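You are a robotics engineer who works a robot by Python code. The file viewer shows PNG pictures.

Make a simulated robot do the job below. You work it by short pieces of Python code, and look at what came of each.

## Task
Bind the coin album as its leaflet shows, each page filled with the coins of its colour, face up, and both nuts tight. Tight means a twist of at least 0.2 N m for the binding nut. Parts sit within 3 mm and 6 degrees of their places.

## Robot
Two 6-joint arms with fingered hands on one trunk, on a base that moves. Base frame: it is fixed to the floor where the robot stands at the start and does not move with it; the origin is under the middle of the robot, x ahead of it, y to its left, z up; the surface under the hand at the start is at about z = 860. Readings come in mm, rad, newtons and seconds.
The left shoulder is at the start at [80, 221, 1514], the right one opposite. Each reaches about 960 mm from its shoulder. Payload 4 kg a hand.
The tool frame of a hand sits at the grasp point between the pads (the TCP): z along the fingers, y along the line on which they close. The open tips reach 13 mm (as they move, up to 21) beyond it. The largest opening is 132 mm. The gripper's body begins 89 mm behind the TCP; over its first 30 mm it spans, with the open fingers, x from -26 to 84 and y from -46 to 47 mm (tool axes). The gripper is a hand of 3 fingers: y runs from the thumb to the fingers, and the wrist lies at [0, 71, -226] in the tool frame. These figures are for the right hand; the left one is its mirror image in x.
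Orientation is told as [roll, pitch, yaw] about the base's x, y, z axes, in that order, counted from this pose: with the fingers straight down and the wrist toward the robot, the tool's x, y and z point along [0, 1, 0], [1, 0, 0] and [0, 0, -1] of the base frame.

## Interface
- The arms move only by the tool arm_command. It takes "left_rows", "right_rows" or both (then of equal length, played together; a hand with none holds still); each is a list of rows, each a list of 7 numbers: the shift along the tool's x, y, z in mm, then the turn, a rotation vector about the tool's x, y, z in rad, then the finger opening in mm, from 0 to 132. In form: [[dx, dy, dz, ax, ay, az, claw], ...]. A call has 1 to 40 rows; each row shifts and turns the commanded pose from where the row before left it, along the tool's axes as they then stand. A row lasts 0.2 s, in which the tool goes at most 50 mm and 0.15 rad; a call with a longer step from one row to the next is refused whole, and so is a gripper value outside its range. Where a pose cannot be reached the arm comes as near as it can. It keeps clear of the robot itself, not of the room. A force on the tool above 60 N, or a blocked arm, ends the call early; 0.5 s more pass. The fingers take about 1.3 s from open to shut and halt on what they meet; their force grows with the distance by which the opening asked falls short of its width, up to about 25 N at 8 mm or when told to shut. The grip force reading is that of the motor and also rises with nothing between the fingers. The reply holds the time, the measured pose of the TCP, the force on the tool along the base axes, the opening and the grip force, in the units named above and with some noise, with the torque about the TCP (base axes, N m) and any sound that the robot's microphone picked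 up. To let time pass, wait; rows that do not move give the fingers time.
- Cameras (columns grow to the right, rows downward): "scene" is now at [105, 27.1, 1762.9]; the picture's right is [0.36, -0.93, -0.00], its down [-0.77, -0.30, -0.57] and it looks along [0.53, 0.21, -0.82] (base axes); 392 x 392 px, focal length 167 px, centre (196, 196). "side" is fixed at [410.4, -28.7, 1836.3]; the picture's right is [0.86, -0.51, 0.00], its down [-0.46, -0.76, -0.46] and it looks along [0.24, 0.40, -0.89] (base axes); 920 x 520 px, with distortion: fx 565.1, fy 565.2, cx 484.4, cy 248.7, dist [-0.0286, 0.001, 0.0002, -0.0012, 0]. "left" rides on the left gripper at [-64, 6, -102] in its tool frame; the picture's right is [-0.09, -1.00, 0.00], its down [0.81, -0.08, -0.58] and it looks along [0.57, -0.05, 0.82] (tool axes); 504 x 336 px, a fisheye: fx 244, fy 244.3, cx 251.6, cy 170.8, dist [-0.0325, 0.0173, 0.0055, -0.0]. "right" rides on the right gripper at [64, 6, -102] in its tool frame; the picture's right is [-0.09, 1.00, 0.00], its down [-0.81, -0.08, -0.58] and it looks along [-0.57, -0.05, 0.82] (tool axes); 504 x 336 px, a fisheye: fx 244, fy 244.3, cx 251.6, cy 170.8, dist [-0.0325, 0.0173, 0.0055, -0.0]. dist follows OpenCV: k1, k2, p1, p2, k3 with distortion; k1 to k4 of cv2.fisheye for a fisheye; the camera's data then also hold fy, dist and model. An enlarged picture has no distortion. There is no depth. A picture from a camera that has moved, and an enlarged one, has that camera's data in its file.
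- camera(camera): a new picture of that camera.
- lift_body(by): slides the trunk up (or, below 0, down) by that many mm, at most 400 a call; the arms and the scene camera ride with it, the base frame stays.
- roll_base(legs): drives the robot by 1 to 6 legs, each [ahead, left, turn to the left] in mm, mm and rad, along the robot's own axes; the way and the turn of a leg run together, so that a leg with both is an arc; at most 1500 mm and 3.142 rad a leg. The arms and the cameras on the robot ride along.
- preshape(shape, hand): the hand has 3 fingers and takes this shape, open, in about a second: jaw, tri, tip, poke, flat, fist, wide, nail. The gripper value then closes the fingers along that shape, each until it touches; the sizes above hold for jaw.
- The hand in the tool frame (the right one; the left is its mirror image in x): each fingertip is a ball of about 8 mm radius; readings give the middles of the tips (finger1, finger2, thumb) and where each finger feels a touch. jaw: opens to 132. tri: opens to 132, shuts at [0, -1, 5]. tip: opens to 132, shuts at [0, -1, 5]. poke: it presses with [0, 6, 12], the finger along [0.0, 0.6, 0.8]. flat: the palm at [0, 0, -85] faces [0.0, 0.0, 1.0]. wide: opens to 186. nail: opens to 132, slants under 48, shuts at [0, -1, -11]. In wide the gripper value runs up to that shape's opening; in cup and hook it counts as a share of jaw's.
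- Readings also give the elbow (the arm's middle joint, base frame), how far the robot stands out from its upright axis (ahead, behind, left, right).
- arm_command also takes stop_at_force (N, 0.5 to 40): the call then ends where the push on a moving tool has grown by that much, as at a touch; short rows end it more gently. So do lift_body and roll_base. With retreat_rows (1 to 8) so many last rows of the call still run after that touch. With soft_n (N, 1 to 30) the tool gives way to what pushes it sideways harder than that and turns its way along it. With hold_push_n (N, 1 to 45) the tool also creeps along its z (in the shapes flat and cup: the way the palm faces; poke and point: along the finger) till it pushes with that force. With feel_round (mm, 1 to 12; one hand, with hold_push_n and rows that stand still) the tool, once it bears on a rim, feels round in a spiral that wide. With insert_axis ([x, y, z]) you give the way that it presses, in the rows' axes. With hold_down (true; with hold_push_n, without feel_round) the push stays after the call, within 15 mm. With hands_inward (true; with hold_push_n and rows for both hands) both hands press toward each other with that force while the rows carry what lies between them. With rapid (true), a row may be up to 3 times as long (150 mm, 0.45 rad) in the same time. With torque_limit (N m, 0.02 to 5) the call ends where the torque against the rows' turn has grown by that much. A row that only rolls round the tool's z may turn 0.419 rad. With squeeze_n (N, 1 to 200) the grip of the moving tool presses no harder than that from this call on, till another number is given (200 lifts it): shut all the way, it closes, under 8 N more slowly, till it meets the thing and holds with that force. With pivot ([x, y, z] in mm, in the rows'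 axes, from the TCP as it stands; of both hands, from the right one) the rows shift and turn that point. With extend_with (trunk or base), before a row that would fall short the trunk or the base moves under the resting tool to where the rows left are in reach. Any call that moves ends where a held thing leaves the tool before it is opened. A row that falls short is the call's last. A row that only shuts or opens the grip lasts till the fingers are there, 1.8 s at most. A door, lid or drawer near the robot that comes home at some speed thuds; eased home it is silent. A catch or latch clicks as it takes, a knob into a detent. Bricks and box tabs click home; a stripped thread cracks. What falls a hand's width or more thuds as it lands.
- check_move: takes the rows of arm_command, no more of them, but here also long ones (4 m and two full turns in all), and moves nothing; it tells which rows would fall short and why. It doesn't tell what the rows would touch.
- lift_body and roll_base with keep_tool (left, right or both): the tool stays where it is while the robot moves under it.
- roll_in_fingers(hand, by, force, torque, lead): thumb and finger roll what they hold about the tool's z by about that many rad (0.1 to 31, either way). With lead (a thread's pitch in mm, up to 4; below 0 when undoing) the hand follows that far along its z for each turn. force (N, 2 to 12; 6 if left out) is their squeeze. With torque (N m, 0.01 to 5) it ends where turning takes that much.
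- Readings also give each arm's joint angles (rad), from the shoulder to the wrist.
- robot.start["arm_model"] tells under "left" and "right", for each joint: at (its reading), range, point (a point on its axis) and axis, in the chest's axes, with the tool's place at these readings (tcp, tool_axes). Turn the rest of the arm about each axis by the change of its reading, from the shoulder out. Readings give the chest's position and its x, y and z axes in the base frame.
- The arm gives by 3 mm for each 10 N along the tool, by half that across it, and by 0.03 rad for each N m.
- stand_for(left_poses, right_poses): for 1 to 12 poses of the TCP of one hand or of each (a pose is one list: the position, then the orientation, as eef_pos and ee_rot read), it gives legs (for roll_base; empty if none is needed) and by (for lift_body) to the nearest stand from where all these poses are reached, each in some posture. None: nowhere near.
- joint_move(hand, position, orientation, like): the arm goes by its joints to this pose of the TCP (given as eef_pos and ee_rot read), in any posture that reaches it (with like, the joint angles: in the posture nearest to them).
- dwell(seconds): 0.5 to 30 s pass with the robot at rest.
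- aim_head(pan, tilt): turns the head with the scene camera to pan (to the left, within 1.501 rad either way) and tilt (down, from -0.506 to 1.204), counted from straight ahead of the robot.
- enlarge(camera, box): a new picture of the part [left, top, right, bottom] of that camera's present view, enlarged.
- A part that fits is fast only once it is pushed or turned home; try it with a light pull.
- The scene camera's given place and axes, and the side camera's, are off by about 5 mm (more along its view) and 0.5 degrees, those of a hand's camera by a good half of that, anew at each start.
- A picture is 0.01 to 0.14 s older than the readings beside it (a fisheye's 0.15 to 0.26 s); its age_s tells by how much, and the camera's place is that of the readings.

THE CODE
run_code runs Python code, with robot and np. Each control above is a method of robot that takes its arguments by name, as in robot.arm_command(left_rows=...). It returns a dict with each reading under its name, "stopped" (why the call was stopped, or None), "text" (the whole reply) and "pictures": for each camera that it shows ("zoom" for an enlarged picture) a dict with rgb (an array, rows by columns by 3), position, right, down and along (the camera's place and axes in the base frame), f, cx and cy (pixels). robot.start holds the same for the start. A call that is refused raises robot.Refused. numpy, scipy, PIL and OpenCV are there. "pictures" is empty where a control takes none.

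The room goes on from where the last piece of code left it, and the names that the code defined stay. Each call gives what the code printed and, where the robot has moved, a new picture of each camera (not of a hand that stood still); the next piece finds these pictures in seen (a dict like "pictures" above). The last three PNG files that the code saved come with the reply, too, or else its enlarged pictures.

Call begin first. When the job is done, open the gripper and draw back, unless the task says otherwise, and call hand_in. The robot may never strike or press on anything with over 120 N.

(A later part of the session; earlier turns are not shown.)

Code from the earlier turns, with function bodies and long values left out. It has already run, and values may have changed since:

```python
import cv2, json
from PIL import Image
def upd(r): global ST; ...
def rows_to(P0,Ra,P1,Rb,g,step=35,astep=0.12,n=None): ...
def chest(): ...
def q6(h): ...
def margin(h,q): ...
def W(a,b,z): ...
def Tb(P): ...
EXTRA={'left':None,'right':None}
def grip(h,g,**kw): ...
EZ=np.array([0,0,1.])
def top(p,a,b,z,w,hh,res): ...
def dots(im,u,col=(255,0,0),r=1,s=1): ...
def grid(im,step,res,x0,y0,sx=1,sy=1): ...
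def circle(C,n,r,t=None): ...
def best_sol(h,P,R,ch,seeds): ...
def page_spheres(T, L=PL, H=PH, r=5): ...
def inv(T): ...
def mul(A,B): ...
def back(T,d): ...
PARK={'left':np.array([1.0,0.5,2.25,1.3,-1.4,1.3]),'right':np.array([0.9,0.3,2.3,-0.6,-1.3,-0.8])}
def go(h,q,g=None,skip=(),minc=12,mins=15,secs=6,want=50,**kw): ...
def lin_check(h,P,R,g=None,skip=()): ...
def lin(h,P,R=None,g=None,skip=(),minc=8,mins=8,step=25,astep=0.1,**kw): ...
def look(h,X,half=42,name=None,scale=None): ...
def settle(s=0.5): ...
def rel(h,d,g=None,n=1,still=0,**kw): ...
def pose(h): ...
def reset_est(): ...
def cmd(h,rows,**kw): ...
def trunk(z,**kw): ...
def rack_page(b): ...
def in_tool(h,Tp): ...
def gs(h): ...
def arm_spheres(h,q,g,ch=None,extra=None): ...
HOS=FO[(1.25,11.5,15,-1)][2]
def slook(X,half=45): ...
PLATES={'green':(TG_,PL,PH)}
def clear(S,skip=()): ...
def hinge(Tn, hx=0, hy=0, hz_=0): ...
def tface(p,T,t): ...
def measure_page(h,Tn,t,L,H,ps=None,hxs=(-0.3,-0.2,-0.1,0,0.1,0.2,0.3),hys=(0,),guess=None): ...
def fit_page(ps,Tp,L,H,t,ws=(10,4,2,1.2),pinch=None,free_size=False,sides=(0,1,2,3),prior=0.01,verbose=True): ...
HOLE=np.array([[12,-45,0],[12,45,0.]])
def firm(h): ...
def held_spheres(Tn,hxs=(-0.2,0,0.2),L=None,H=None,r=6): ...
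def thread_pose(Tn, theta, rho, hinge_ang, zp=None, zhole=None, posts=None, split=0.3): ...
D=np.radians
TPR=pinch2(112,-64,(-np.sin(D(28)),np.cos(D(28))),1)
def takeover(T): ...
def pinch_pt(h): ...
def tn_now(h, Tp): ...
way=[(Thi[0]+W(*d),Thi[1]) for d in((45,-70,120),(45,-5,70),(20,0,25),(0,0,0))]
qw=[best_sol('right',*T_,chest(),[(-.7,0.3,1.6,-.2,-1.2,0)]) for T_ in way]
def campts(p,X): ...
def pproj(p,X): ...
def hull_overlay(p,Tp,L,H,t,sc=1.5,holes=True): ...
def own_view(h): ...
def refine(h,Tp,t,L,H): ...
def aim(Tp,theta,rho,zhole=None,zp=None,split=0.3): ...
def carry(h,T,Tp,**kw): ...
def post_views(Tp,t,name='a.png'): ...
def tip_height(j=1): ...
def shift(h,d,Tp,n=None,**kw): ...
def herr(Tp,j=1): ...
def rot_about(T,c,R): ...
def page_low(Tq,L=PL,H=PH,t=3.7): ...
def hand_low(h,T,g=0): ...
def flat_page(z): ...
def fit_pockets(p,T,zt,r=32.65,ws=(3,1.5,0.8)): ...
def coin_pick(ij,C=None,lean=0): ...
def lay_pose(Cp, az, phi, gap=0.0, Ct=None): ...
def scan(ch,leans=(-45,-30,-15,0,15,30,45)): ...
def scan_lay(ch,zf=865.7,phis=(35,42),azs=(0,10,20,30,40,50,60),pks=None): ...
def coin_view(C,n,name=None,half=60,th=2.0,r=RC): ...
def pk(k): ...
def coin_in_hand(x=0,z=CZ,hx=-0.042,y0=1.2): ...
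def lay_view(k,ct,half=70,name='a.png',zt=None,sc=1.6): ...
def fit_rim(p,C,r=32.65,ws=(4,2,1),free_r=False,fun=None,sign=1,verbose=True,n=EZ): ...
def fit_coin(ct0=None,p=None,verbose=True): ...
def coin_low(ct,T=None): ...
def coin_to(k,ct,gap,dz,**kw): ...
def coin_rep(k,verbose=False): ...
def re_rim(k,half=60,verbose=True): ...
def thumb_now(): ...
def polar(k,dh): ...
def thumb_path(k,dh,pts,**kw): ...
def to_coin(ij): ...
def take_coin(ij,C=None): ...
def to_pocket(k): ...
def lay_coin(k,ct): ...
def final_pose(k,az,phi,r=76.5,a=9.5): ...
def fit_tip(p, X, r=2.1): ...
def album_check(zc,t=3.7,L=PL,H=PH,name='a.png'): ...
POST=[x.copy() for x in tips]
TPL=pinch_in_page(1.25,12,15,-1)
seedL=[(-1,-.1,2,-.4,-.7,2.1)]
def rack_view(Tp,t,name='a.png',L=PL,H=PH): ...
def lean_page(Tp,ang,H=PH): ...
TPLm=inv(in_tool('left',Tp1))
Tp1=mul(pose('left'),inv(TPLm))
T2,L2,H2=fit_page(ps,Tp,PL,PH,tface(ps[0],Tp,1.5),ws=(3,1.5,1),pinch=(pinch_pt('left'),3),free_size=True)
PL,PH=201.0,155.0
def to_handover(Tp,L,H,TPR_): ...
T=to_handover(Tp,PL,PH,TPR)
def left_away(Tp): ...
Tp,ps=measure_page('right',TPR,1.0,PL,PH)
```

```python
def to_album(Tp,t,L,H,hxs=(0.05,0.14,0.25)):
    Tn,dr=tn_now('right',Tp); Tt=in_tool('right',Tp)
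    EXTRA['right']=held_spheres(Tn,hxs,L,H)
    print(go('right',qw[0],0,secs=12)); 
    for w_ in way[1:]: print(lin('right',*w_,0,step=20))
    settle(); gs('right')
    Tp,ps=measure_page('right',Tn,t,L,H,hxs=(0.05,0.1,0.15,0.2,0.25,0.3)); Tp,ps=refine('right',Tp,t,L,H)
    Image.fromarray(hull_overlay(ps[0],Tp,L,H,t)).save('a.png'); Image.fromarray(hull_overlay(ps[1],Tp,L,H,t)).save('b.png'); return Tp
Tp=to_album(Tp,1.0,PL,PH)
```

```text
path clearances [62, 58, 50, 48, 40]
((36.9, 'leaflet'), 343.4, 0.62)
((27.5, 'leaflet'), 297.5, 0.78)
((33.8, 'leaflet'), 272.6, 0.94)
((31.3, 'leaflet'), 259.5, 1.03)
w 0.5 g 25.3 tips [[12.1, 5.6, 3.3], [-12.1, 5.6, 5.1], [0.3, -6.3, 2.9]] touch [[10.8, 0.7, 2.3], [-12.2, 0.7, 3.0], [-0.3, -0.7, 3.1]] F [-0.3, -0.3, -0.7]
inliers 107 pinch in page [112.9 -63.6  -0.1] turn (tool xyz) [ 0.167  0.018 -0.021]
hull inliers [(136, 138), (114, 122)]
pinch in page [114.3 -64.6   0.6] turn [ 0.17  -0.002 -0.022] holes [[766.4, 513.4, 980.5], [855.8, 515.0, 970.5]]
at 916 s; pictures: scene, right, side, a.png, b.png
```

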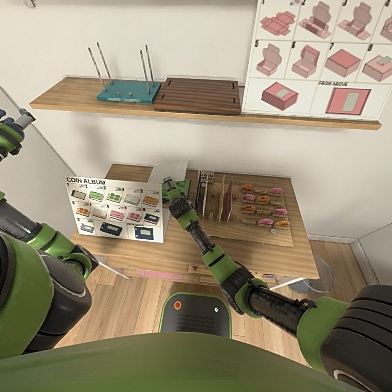

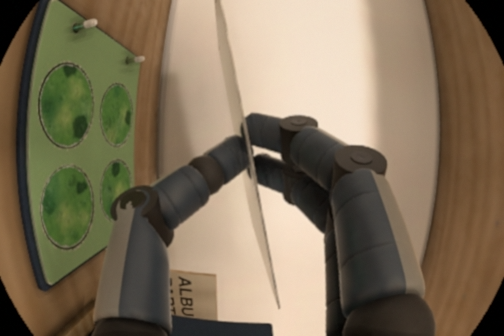

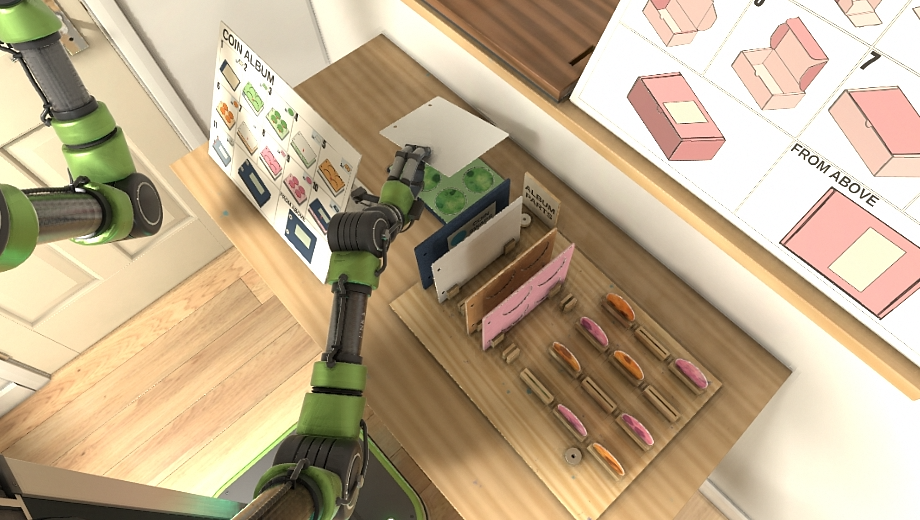

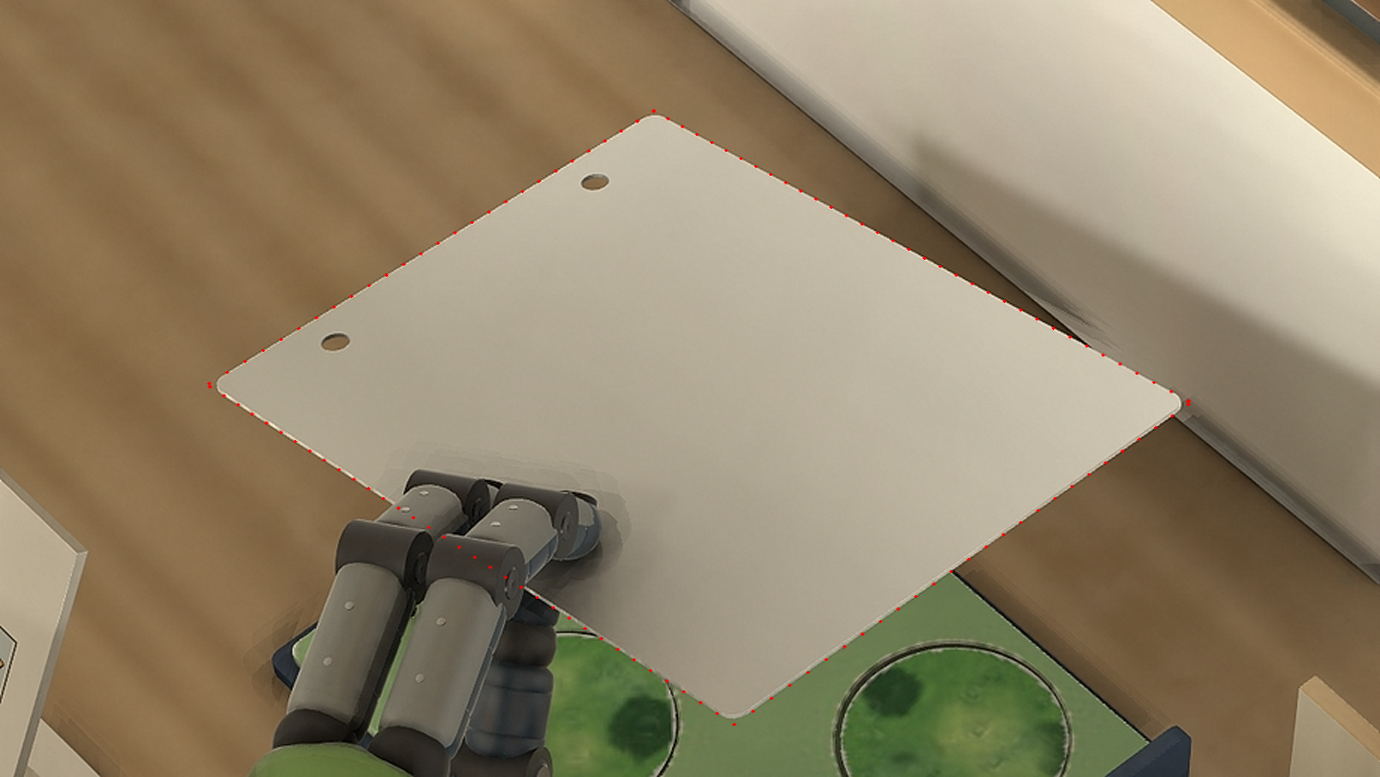

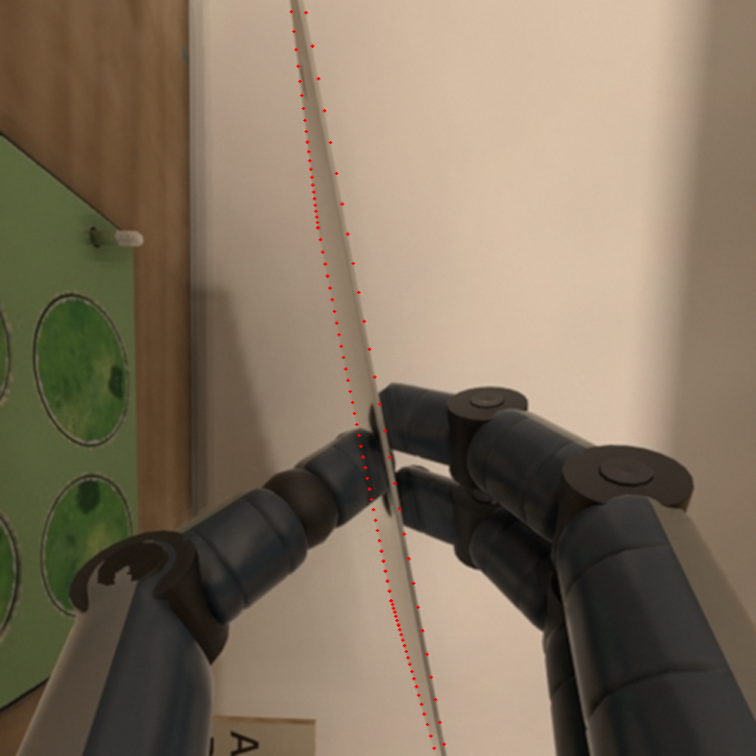

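```python
SK=('table','album','leafbase','posts')
def post_views(Tp,t,name='a.png'):
    ims=[]
    p=slook((POST[0]+POST[1])/2)
    for j in(0,1):
        u=pproj(p,POST[j]); im=cv2.resize(p['rgb'],None,fx=4,fy=4,interpolation=cv2.INTER_CUBIC)
        dots(im,pproj(p,circle(Tp[0]+Tp[1]@(HOLE[j]+[0,0,t/2]),Tp[1][:,2],3.8)[::4]),s=4); dots(im,pproj(p,circle(POST[j],EZ,2.1)[::6]),(0,0,255),s=4)
        x,y=(u*4).astype(int); ims.append(im[y-200:y+160,x-180:x+180])
    for j in(0,1):
        p=look('right',POST[j],28); im=p['rgb'].copy(); dots(im,pproj(p,circle(POST[j],EZ,2.1)[::6]),(0,0,255)); dots(im,pproj(p,circle(Tp[0]+Tp[1]@(HOLE[j]-[0,0,t/2]),Tp[1][:,2],3.8)[::4])); ims.append(cv2.resize(im,(360,360)))
    Image.fromarray(np.hstack(ims)).save(name)
def herr(Tp,j=1,t=0): return Tb(POST[j]-(Tp[0]+Tp[1]@(HOLE[j]-[0,0,t/2])))
def thread_to(Tp,t,L,H,theta,rho,zhole,step=10,**kw):
    T,Tq=aim(Tp,theta,rho,zhole=zhole); EXTRA['right']=page_spheres(in_tool('right',Tp),L,H,3); print('hand low',hand_low('right',T),'corners',page_low(Tq,L,H,t))
    Tp,c=carry('right',T,Tp,skip=SK,minc=4,step=step,astep=0.03,**kw); print(c); settle(); return Tp
Tp=thread_to(Tp,1.0,PL,PH,12,7,897); Tp,ps=refine('right',Tp,1.0,PL,PH); print(herr(Tp,0),herr(Tp,1)); post_views(Tp,1.0)
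```

```text
hand low (np.float64(879.2), array([709., 383., 890.])) corners [910.1 889.9 930.  950.2]
((14.1, 'rack'), 258.2, 1.07)
hull inliers [(131, 141), (100, 110)]
pinch in page [113.8 -65.1   0.5] turn [ 0.172 -0.002 -0.021] holes [[766.9, 507.1, 907.7], [856.1, 506.6, 895.6]]
[ -0.756   1.977 -18.346] [ 0.36   1.983 -6.214]
at 919 s; pictures: scene, right, side, a.png
```

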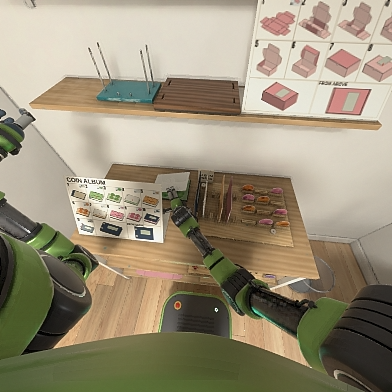

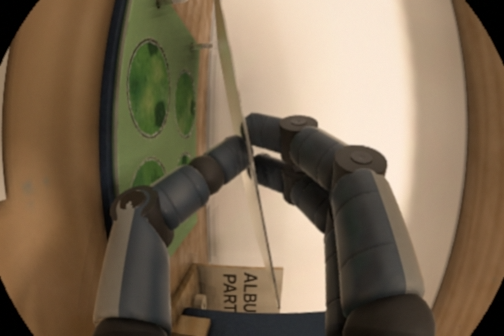

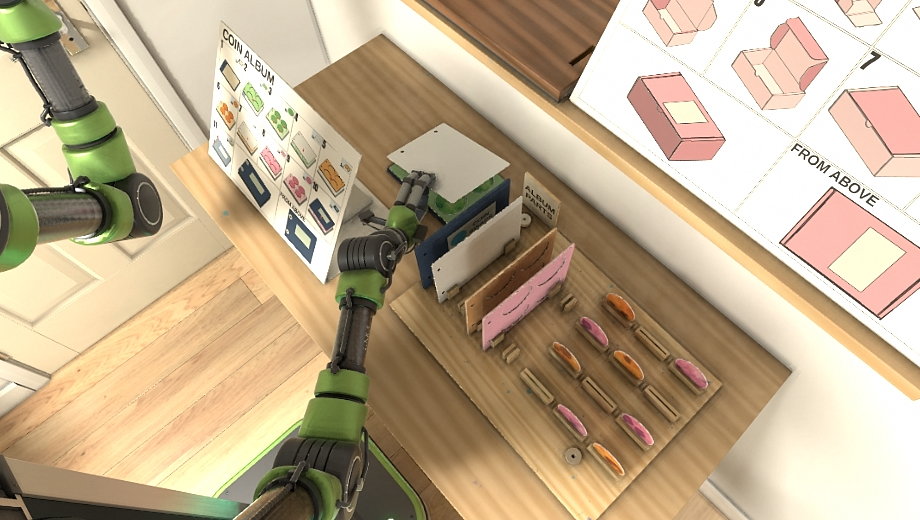

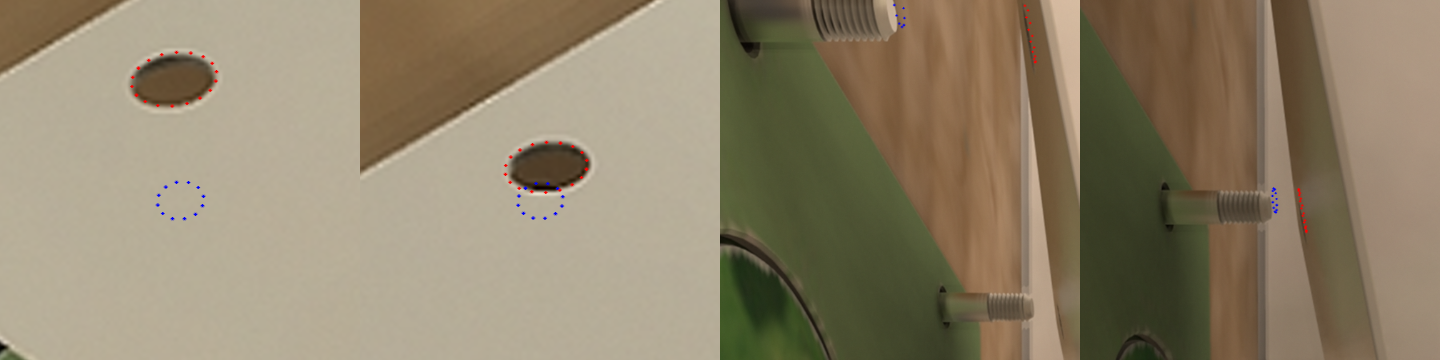

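```python
Tp=shift('right',[0.1,2.0,-4],Tp); Tp,ps=refine('right',Tp,1.0,PL,PH); print(herr(Tp,0),herr(Tp,1)); post_views(Tp,1.0)
```

```text
hull inliers [(131, 141), (97, 115)]
pinch in page [113.8 -65.7   0.6] turn [ 0.172 -0.002 -0.022] holes [[767.5, 509.0, 904.1], [856.7, 508.4, 892.0]]
[ -1.37    0.108 -14.737] [-0.253  0.134 -2.605]
at 920 s; pictures: scene, right, side, a.png
```

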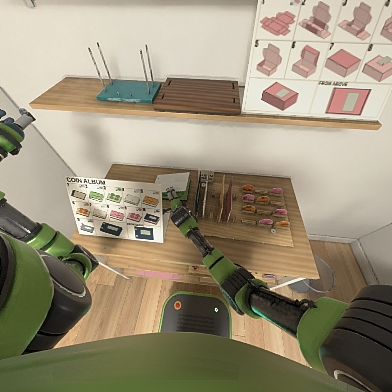

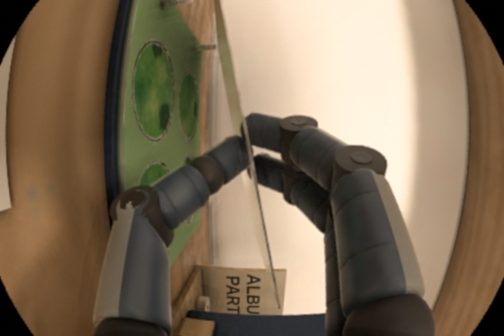

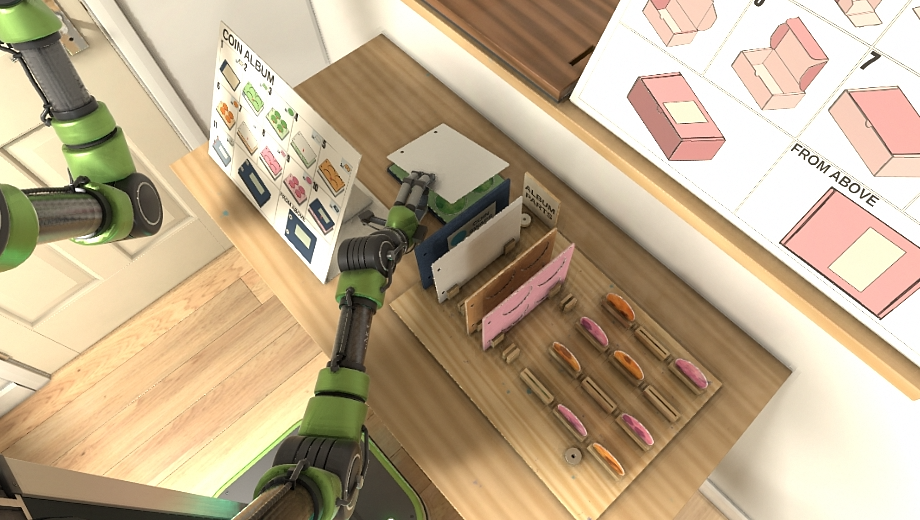

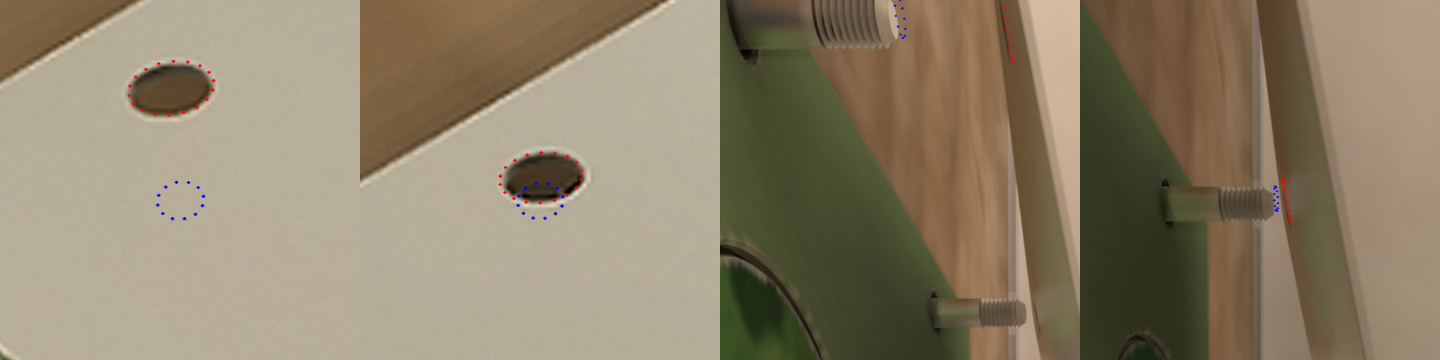

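```python
Tp=shift('right',[-0.5,0.1,-7],Tp,stop_at_force=2); Tp,ps=refine('right',Tp,1.0,PL,PH); print(herr(Tp,0),herr(Tp,1)); post_views(Tp,1.0); print(hand_low('right',pose('right')))
```

```text
hull inliers [(133, 141), (97, 110)]
pinch in page [112.5 -65.3   0.8] turn [ 0.17  -0.002 -0.018] holes [[766.5, 508.2, 898.3], [855.6, 508.0, 886.2]]
[-0.355  0.942 -8.942] [0.765 0.527 3.229]
(np.float64(868.5), array([709., 384., 880.]))
at 923 s; pictures: scene, right, side, a.png
```

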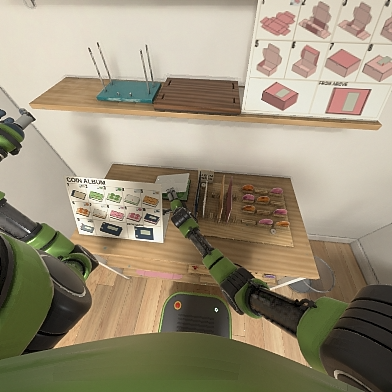

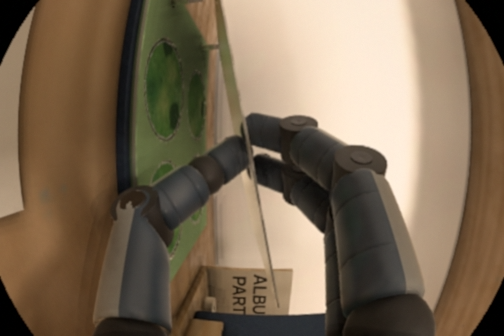

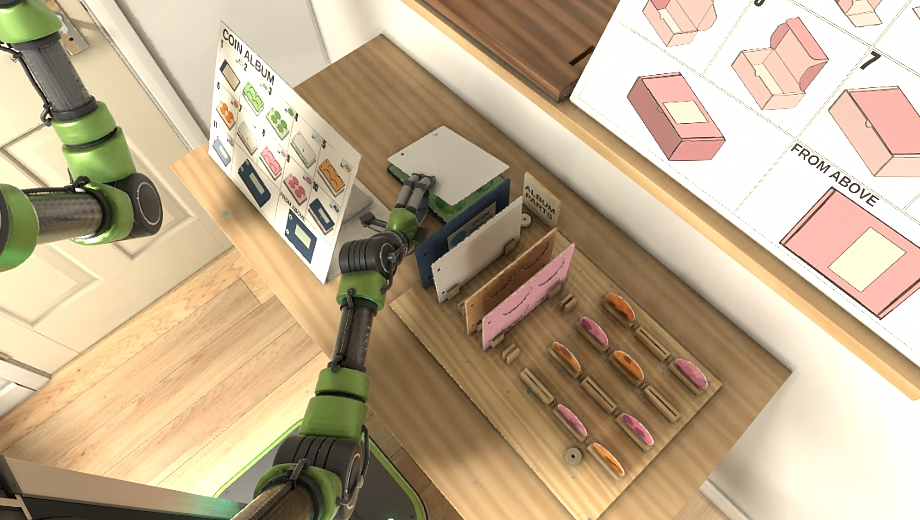

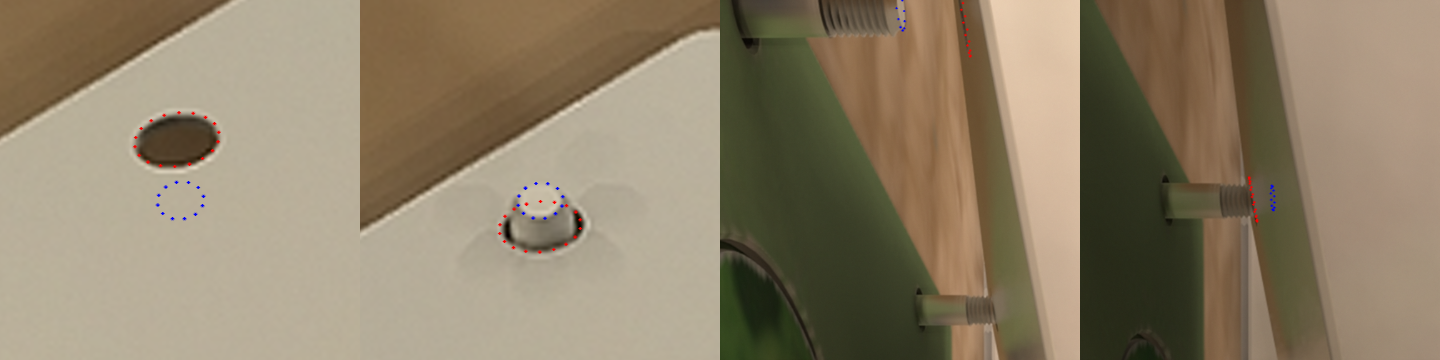

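```python
from scipy.optimize import brentq
def seat_pose(Tn,dr,phi,rho,zp,ztop,t,L,H):
    f=lambda th: page_low_(thread_pose(Tn,D(th),D(rho),0,zp=zp)[1],L,H,t)[1]-ztop
    th=phi+np.degrees(dr)
    if f(th)<0: th=brentq(f,0.5,th)
    return thread_pose(Tn,D(th),D(rho),D(th-phi),zp=zp)+(th,)
def page_low_(Tq,L,H,t):
    c=np.array([[U0,-H/2,-t/2],[U0,H/2,-t/2],[L,H/2,-t/2],[L,-H/2,-t/2]]); return (Tq[0]+c@Tq[1].T)[:,2]
U0=0.8
def seat_state(Tp):
    Tn,dr=tn_now('right',Tp); n=Tp[1][:,2]; zd=Tp[1]@Tn[1][:,2]; xd=Tp[1]@Tn[1][:,0]
    th=np.degrees(np.arcsin(-zd[2])); rho=np.degrees(np.arcsin(-xd[2])); zp=(Tp[0]+Tp[1]@(Tn[0]+Tn[1][:,2]*4.3))[2]
    return Tn,dr,th-np.degrees(dr),rho,zp
def seat(Tp,phi1,rho1,zp1,ztop,t,L,H,dr0=None,n=None,run=True,force=3):
    Tn,dr,phi,rho,zp=seat_state(Tp); dr0=dr if dr0 is None else dr0; n=n or int(max(abs(zp1-zp)/1.2,abs(phi1-phi)/0.8))+1
    path=[seat_pose(Tn,dr0,phi+(phi1-phi)*s,rho+(rho1-rho)*s,zp+(zp1-zp)*s,ztop,t,L,H) for s in np.linspace(0,1,n+1)[1:]]
    T,Tq,th=path[-1]; EXTRA['right']=None
    print('from phi %.1f rho %.1f zp %.1f | theta %.1f holes'%(phi,rho,zp,th),(Tq[0]+HOLE@Tq[1].T)[:,2].round(1),'corners',page_low(Tq,L,H,t),'hand',hand_low('right',T)[0],lin_check('right',*T,skip=SK))
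    if not run: return
    assert min(hand_low('right',p_[0])[0] for p_ in path)>859.9
    rows=[]; A=pose('right')
    for B,_,_ in path: rows+=rows_to(A[0],A[1],B[0],B[1],0,10,0.1); A=B
    r=cmd('right',rows,stop_at_force=force); settle(); gs('right'); return mul(pose('right'),mul(inv(T),Tq))
ZT=868.2
for a in((4,7,912),(6,7,910),(9,7,908),(14,7.5,903)): seat(Tp,*a,ZT,1.0,PL,PH,run=False)
```

```text
from phi 2.3 rho 6.7 zp 921.0 | theta 12.8 holes [888.5 875.6] corners [890.3 868.  909.  931.3] hand 860.6 ((17.2, 'rack'), 265.7, 1.13)
from phi 2.3 rho 6.7 zp 921.0 | theta 12.1 holes [887.2 875.2] corners [888.7 868.  908.1 928.7] hand 860.3 ((17.4, 'rack'), 263.1, 1.13)
from phi 2.3 rho 6.7 zp 921.0 | theta 11.4 holes [885.9 874.9] corners [887.1 868.  907.1 926.2] hand 861.0 ((17.7, 'rack'), 259.7, 1.11)
from phi 2.3 rho 6.7 zp 921.0 | theta 9.7 holes [882.1 873.8] corners [882.3 868.  906.1 920.4] hand 860.6 ((13.0, 'leaflet'), 254.5, 1.0)
at 923 s; pictures: none, as the robot has not moved
```

```python
Tp=seat(Tp,4.5,7,912,ZT,1.0,PL,PH); Tp,ps=refine('right',Tp,1.0,PL,PH); print(herr(Tp,0),herr(Tp,1)); post_views(Tp,1.0)
```

```text
from phi 2.3 rho 6.7 zp 921.0 | theta 12.8 holes [888.5 875.6] corners [890.3 868.  909.  931.3] hand 861.0 ((17.2, 'rack'), 265.0, 1.13)
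w 0.5 g 24.6 tips [[12.1, 5.6, 3.3], [-12.1, 5.6, 5.1], [0.3, -6.3, 2.9]] touch [[11.4, 0.1, 2.9], [-12.6, 0.2, 3.3], [-0.3, -1.2, 2.4]] F [0.3, 0.6, 0.3]
hull inliers [(131, 138), (89, 106)]
pinch in page [113.1 -64.7   0.4] turn [ 0.14  -0.001 -0.013] holes [[766.5, 508.8, 887.5], [855.7, 508.1, 875.6]]
[-0.393  0.314  1.864] [ 0.697  0.414 13.793]
at 925 s; pictures: scene, right, side, a.png
```

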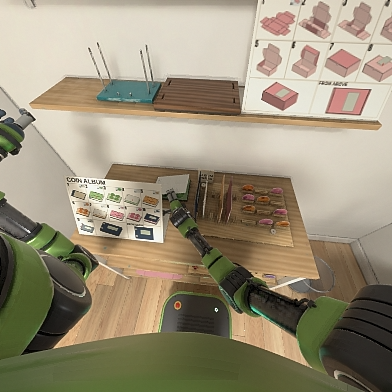

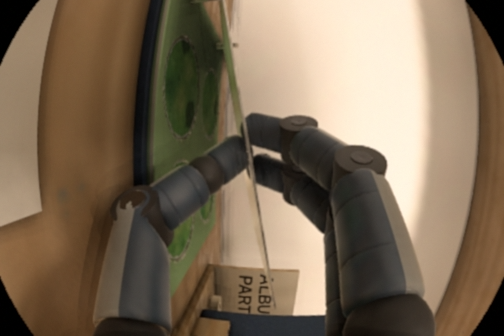

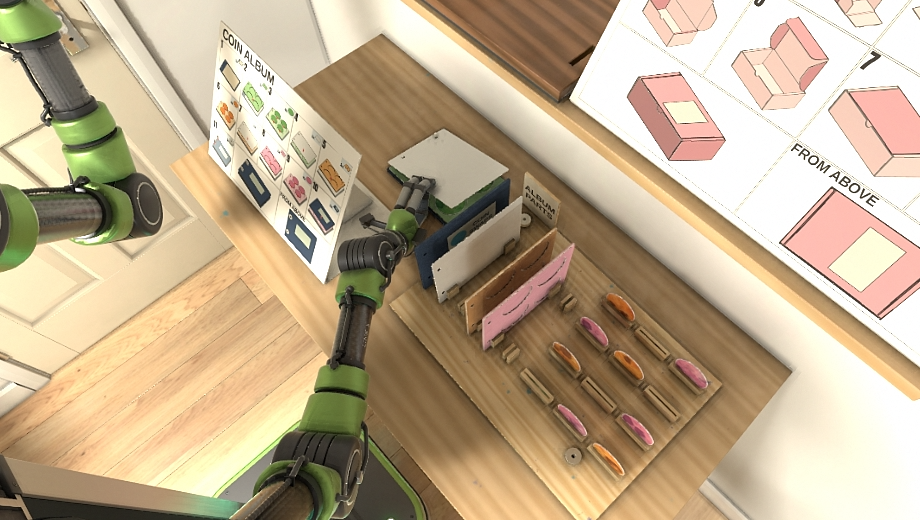

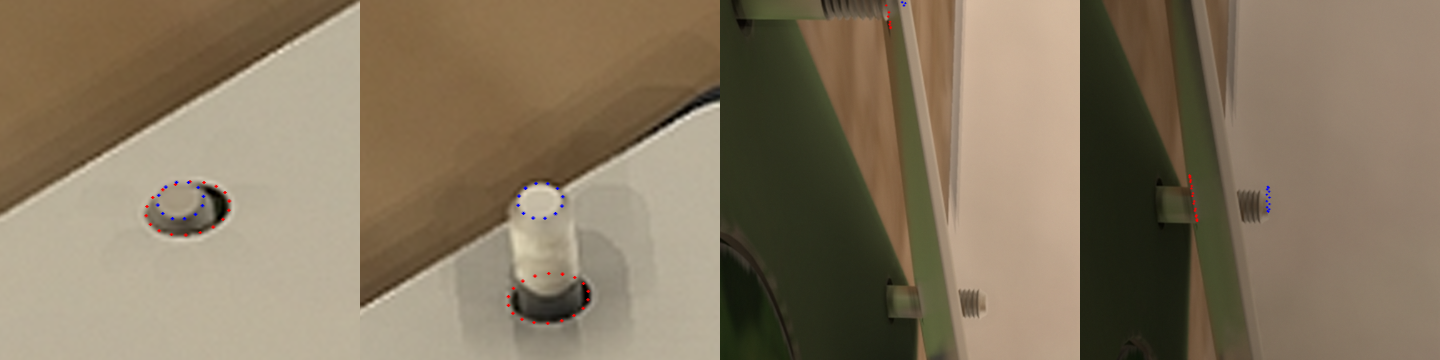

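```python
Tp=seat(Tp,15.5,7.5,902.3,ZT,1.0,PL,PH,dr0=0.17); post_views(Tp,1.0,'a.png')
def let_go():
    EXTRA['right']=None
    P,R=pose('right'); zh=R[:,2]*[1,1,0]; zh/=np.linalg.norm(zh)
    rel('right',[0,0,1.5],g=6); cmd('right',[[0,0,0,0,0,0,g] for g in (9,12,14,14)])
    print(lin('right',P-zh*36+[0,0,1.5],R,14,skip=SK,minc=3,step=2,stop_at_force=3)); r=settle(); gs('right')
    Image.fromarray(own_view('right')['rgb']).save('b.png')
    print(lin('right',pose('right')[0]+W(30,-12,100),R,20,skip=SK))
print(herr(Tp,0),herr(Tp,1))
```

```text
from phi 4.2 rho 7.4 zp 911.4 | theta 9.4 holes [881.6 873.7] corners [881.7 868.1 905.7 919.4] hand 861.4 ((11.1, 'leaflet'), 254.3, 0.96)
w 0.0 g 24.9 tips [[12.1, 5.6, 3.3], [-11.3, 5.0, 4.5], [0.6, -7.1, 3.0]] touch [[12.2, 0.2, 5.0], [-11.0, -0.4, 4.0], [-0.2, -1.6, 2.6]] F [-1.3, -0.4, 0.1]
[ 0.221 -0.333  7.509] [ 0.876 -0.972 15.575]
at 929 s; pictures: scene, right, side, a.png
```

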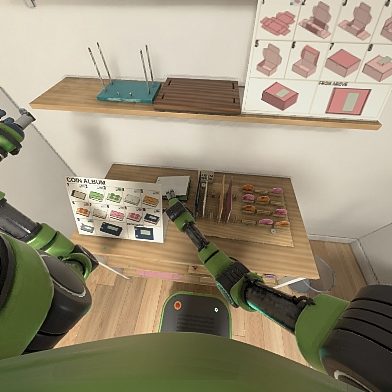

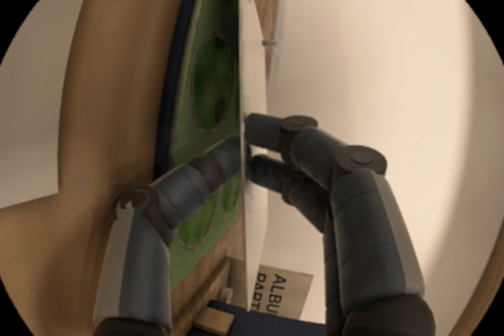

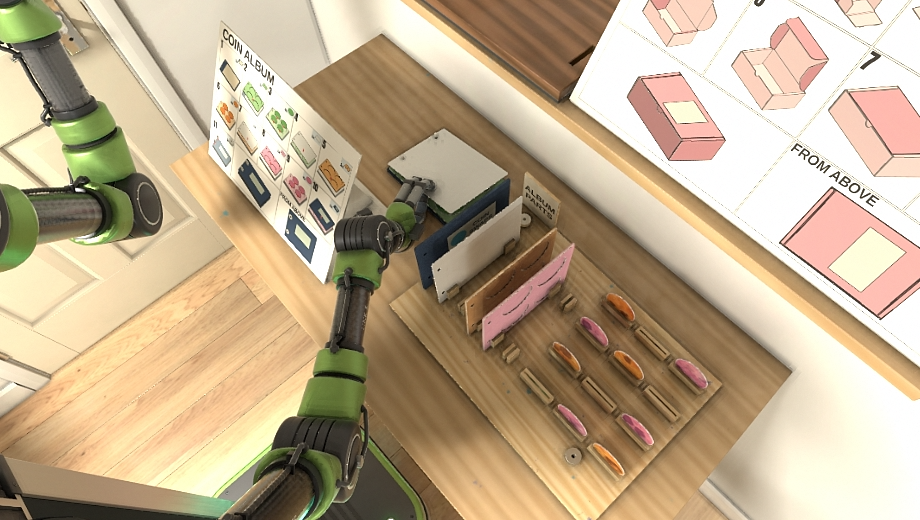

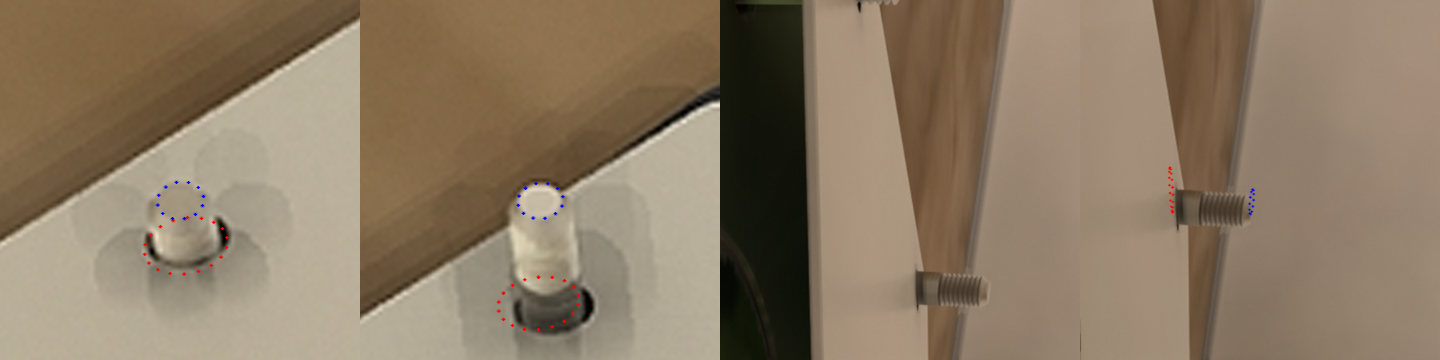

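```python
let_go(); print(go('right',PARK['right'],30,secs=8))
def album_look(zt,name='a.png'):
    p=slook((POST[0]+POST[1])/2); tips=[fit_tip(p,X) for X in POST]; print('tips',Tb(np.array(tips)).round(1).tolist())
    p=slook(W(812,425,868),56); Image.fromarray(grid(top(p,812,425,zt,920,760,0.25),20,0.25,425,812,-1,-1)).save(name); return tips,p
tips,p=album_look(869)
```

```text
((20.0, 'leaflet'), 246.7, 0.91)
w 15.0 g 0.1 tips [[12.3, 14.1, 5.2], [-12.8, 14.0, 4.8], [-0.4, -15.0, 4.1]] touch None F [0.2, -0.8, -0.4]
((17.7, 'leaflet'), 248.1, 0.67)
path clearances [18, 83, 68, 51, 51, 133]
((14.8, 'leaflet'), 272.0, 0.27)
tips [[765.9, 509.2, 889.4], [856.3, 508.6, 889.4]]
at 948 s; pictures: scene, right, side, b.png, a.png
```

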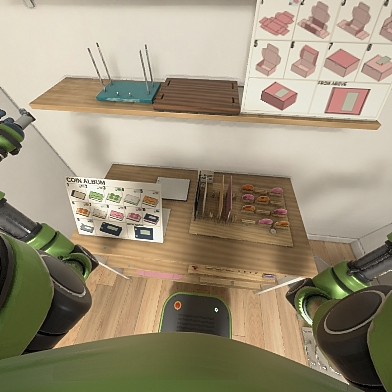

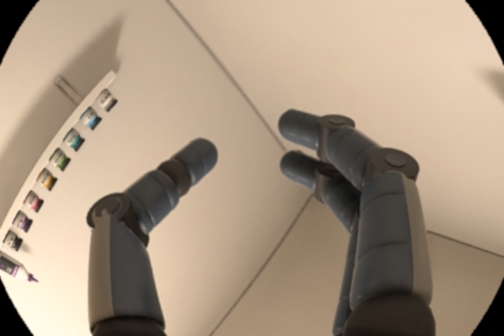

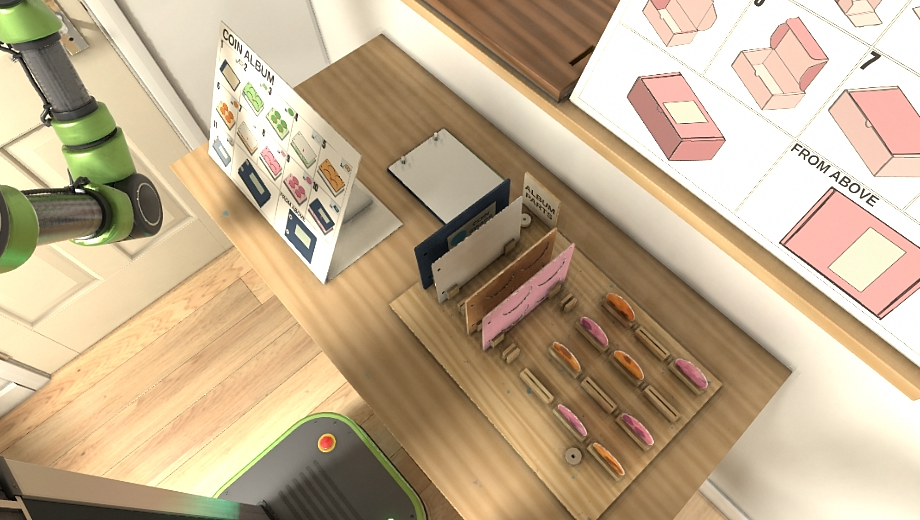

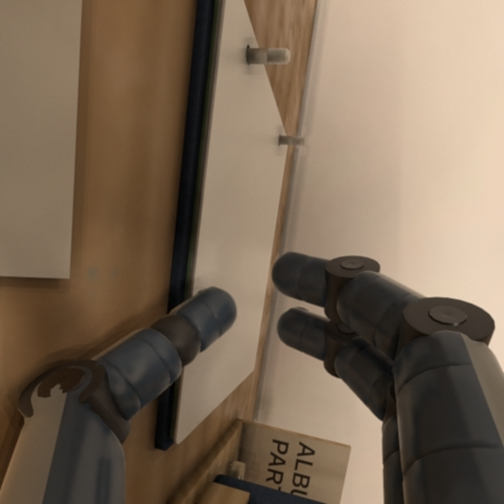

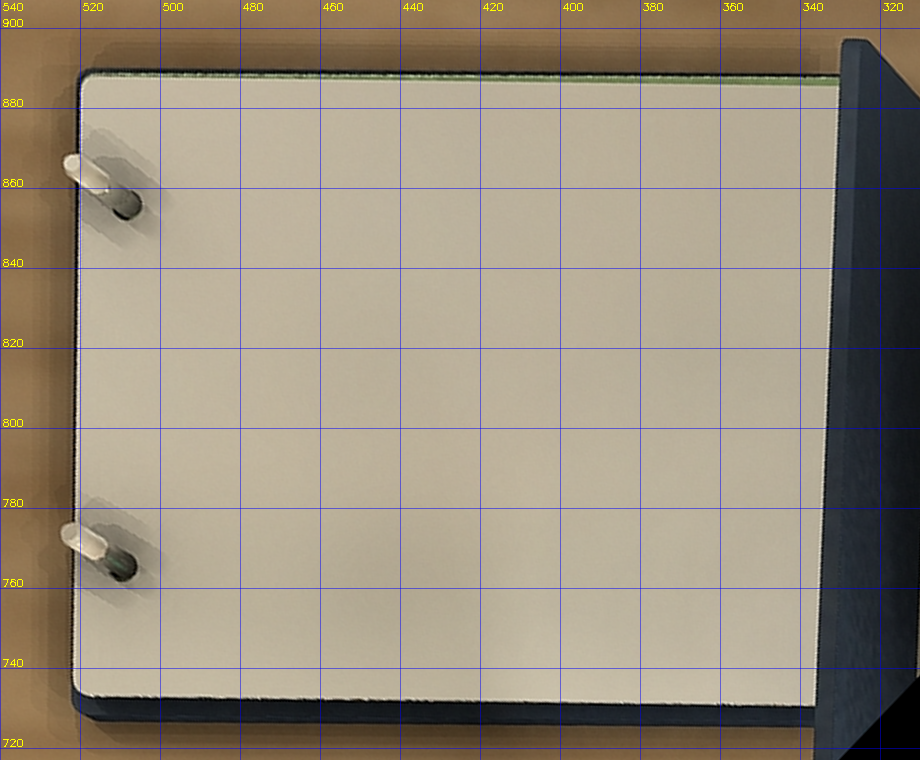

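```python
POST=[x.copy() for x in tips]
def to_rack(Tp,t,TPL_,L=None,H=None,g=14):
    L=L or PL; H=H or PH
    trunk(1320); T=mul(Tp,TPL_)
    q=best_sol('left',*back(T,55),chest(),seedL); print(q,margin('left',q),clear(arm_spheres('left',q,g)))
    print(go('left',q,g,secs=10)); print(lin('left',*back(T,30),g,skip=('rack',))); settle(); rack_view(Tp,t,L=L,H=H)
Tp=rack_page(138.5); to_rack(Tp,3.7,TPL)
```

```text
trunk [  59.4  228.9 1320.5] None
[-0.909 -0.264  2.25  -0.225 -0.675  1.995] 0.31595115924833683 (19.5, 'rack')
path clearances [59, 48, 45, 48, 43, 42, 24]
((19.5, 'rack'), 187.1, 0.19)
((83.1, 'board'), 213.9, 0.35)
at 960 s; pictures: scene, right, left, side, a.png
```

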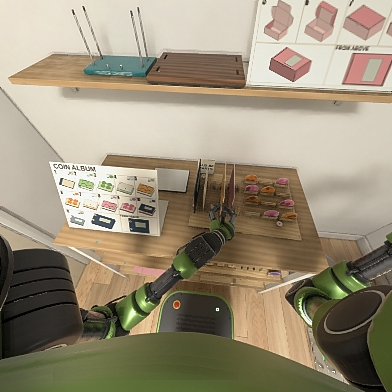

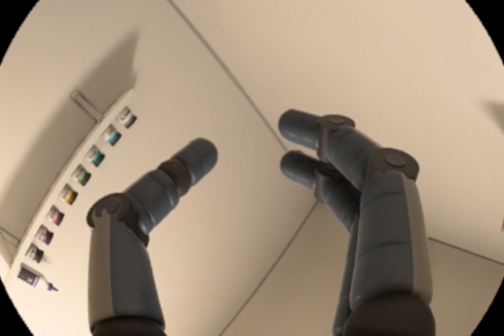

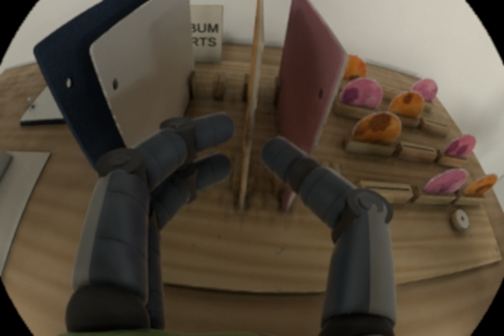

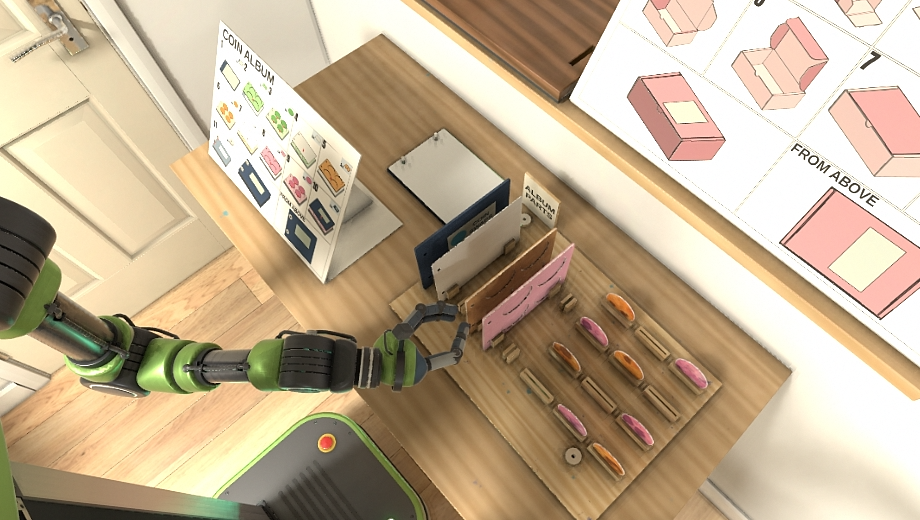

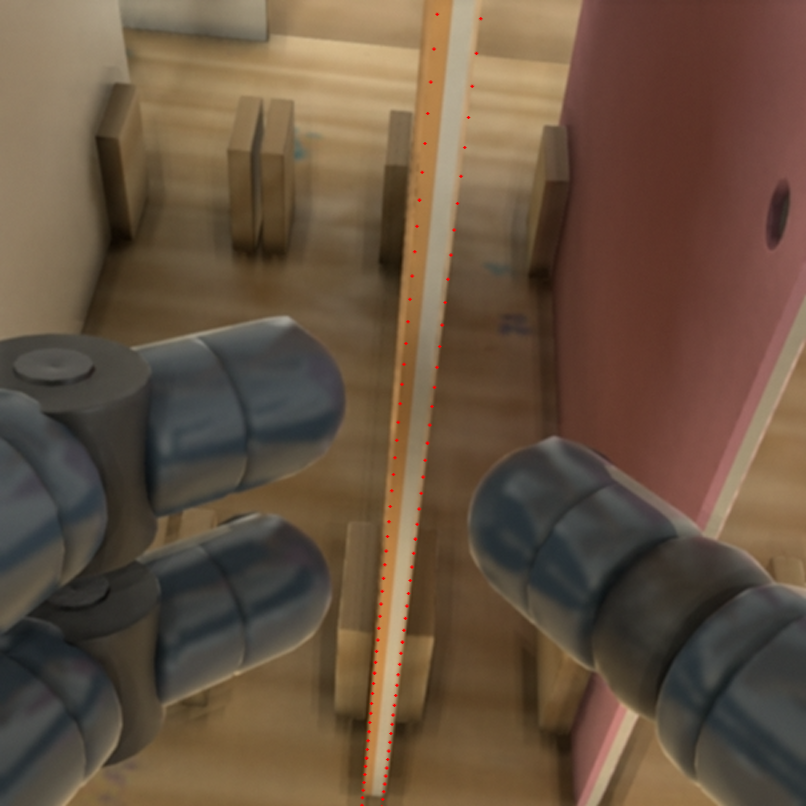

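```python
def pinch_rack(Tp,TPL_,g=14):
    T=mul(Tp,TPL_); lin('left',*back(T,22),g,skip=('rack',)); lin('left',*T,g,skip=('rack',),step=5,stop_at_force=2); settle(); gs('left')
    P,R=pose('left'); c=(P+R@[0,0,4.3]-Tp[0])@Tp[1]; print('pinch in page',c); assert c[0]>9.5
    grip('left',0); settle(); gs('left'); assert firm('left')
def lift_rack(Tp,t,L,H,TPL_,extra=95):
    up=Tp[1][:,1]
    r=rel('left',up*10,n=5,stop_at_force=6); assert not r['stopped']
    r=rel('left',up*35,n=7,stop_at_force=6); gs('left'); assert not r['stopped']
    r=upd(robot.lift_body(by=float(1401-chest()[0][2]),stop_at_force=4)); reset_est(); print(r['stopped'],chest()[0]); assert firm('left') and not r['stopped']
    print(lin('left',pose('left')[0]+[0,0,extra],None,0,skip=('rack',),step=10)); settle(); gs('left')
    Tp1,ps=measure_page('left',TPL_,t,L,H,hxs=(-0.2,-0.1,0,0.1,0.2),hys=(0,0.08,0.16,0.24)); Image.fromarray(hull_overlay(ps[0],Tp1,L,H,t)).save('a.png'); print(page_low(Tp1,L,H,t)); return Tp1
pinch_rack(Tp,TPL); Tp1=lift_rack(Tp,3.7,PL,PH,TPL)
```

```text
w 14.4 g 0.0 tips [[-12.1, 14.9, 5.0], [11.7, 14.3, 5.3], [0.4, -15.9, 3.8]] touch None F [-0.4, 0.1, 0.0]
pinch in page [12.17  15.216 -0.739]
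w 0.0 g 24.8 tips [[-12.0, 7.6, 4.6], [12.5, 6.6, 5.4], [0.5, -7.6, 4.0]] touch [[-11.9, 1.8, 4.9], [11.1, 1.4, 4.6], [-0.1, -1.8, 3.0]] F [-0.9, 0.0, -0.6]
w 0.3 g 24.6 tips [[-12.0, 7.6, 4.6], [11.8, 6.9, 5.1], [0.5, -7.6, 4.0]] touch [[-12.1, 1.8, 4.7], [10.7, 2.0, 4.8], [-0.4, -1.7, 2.9]] F [-0.3, 0.2, 0.2]
None [  59.2  226.5 1397.7]
((174.5, 'table'), 218.9, 0.17)
w 0.5 g 25.2 tips [[-12.4, 6.8, 3.7], [11.8, 6.9, 5.1], [0.5, -7.6, 4.0]] touch [[-12.4, 2.1, 4.2], [11.6, 2.0, 4.1], [-0.3, -2.3, 3.6]] F [-0.1, -0.4, -1.2]
inliers 47 pinch in page [14.2 10.2  0. ] turn (tool xyz) [0.032 0.016 0.008]
[1094.1 1249.1 1245.4 1090.4]
at 977 s; pictures: scene, right, left, side, a.png
```

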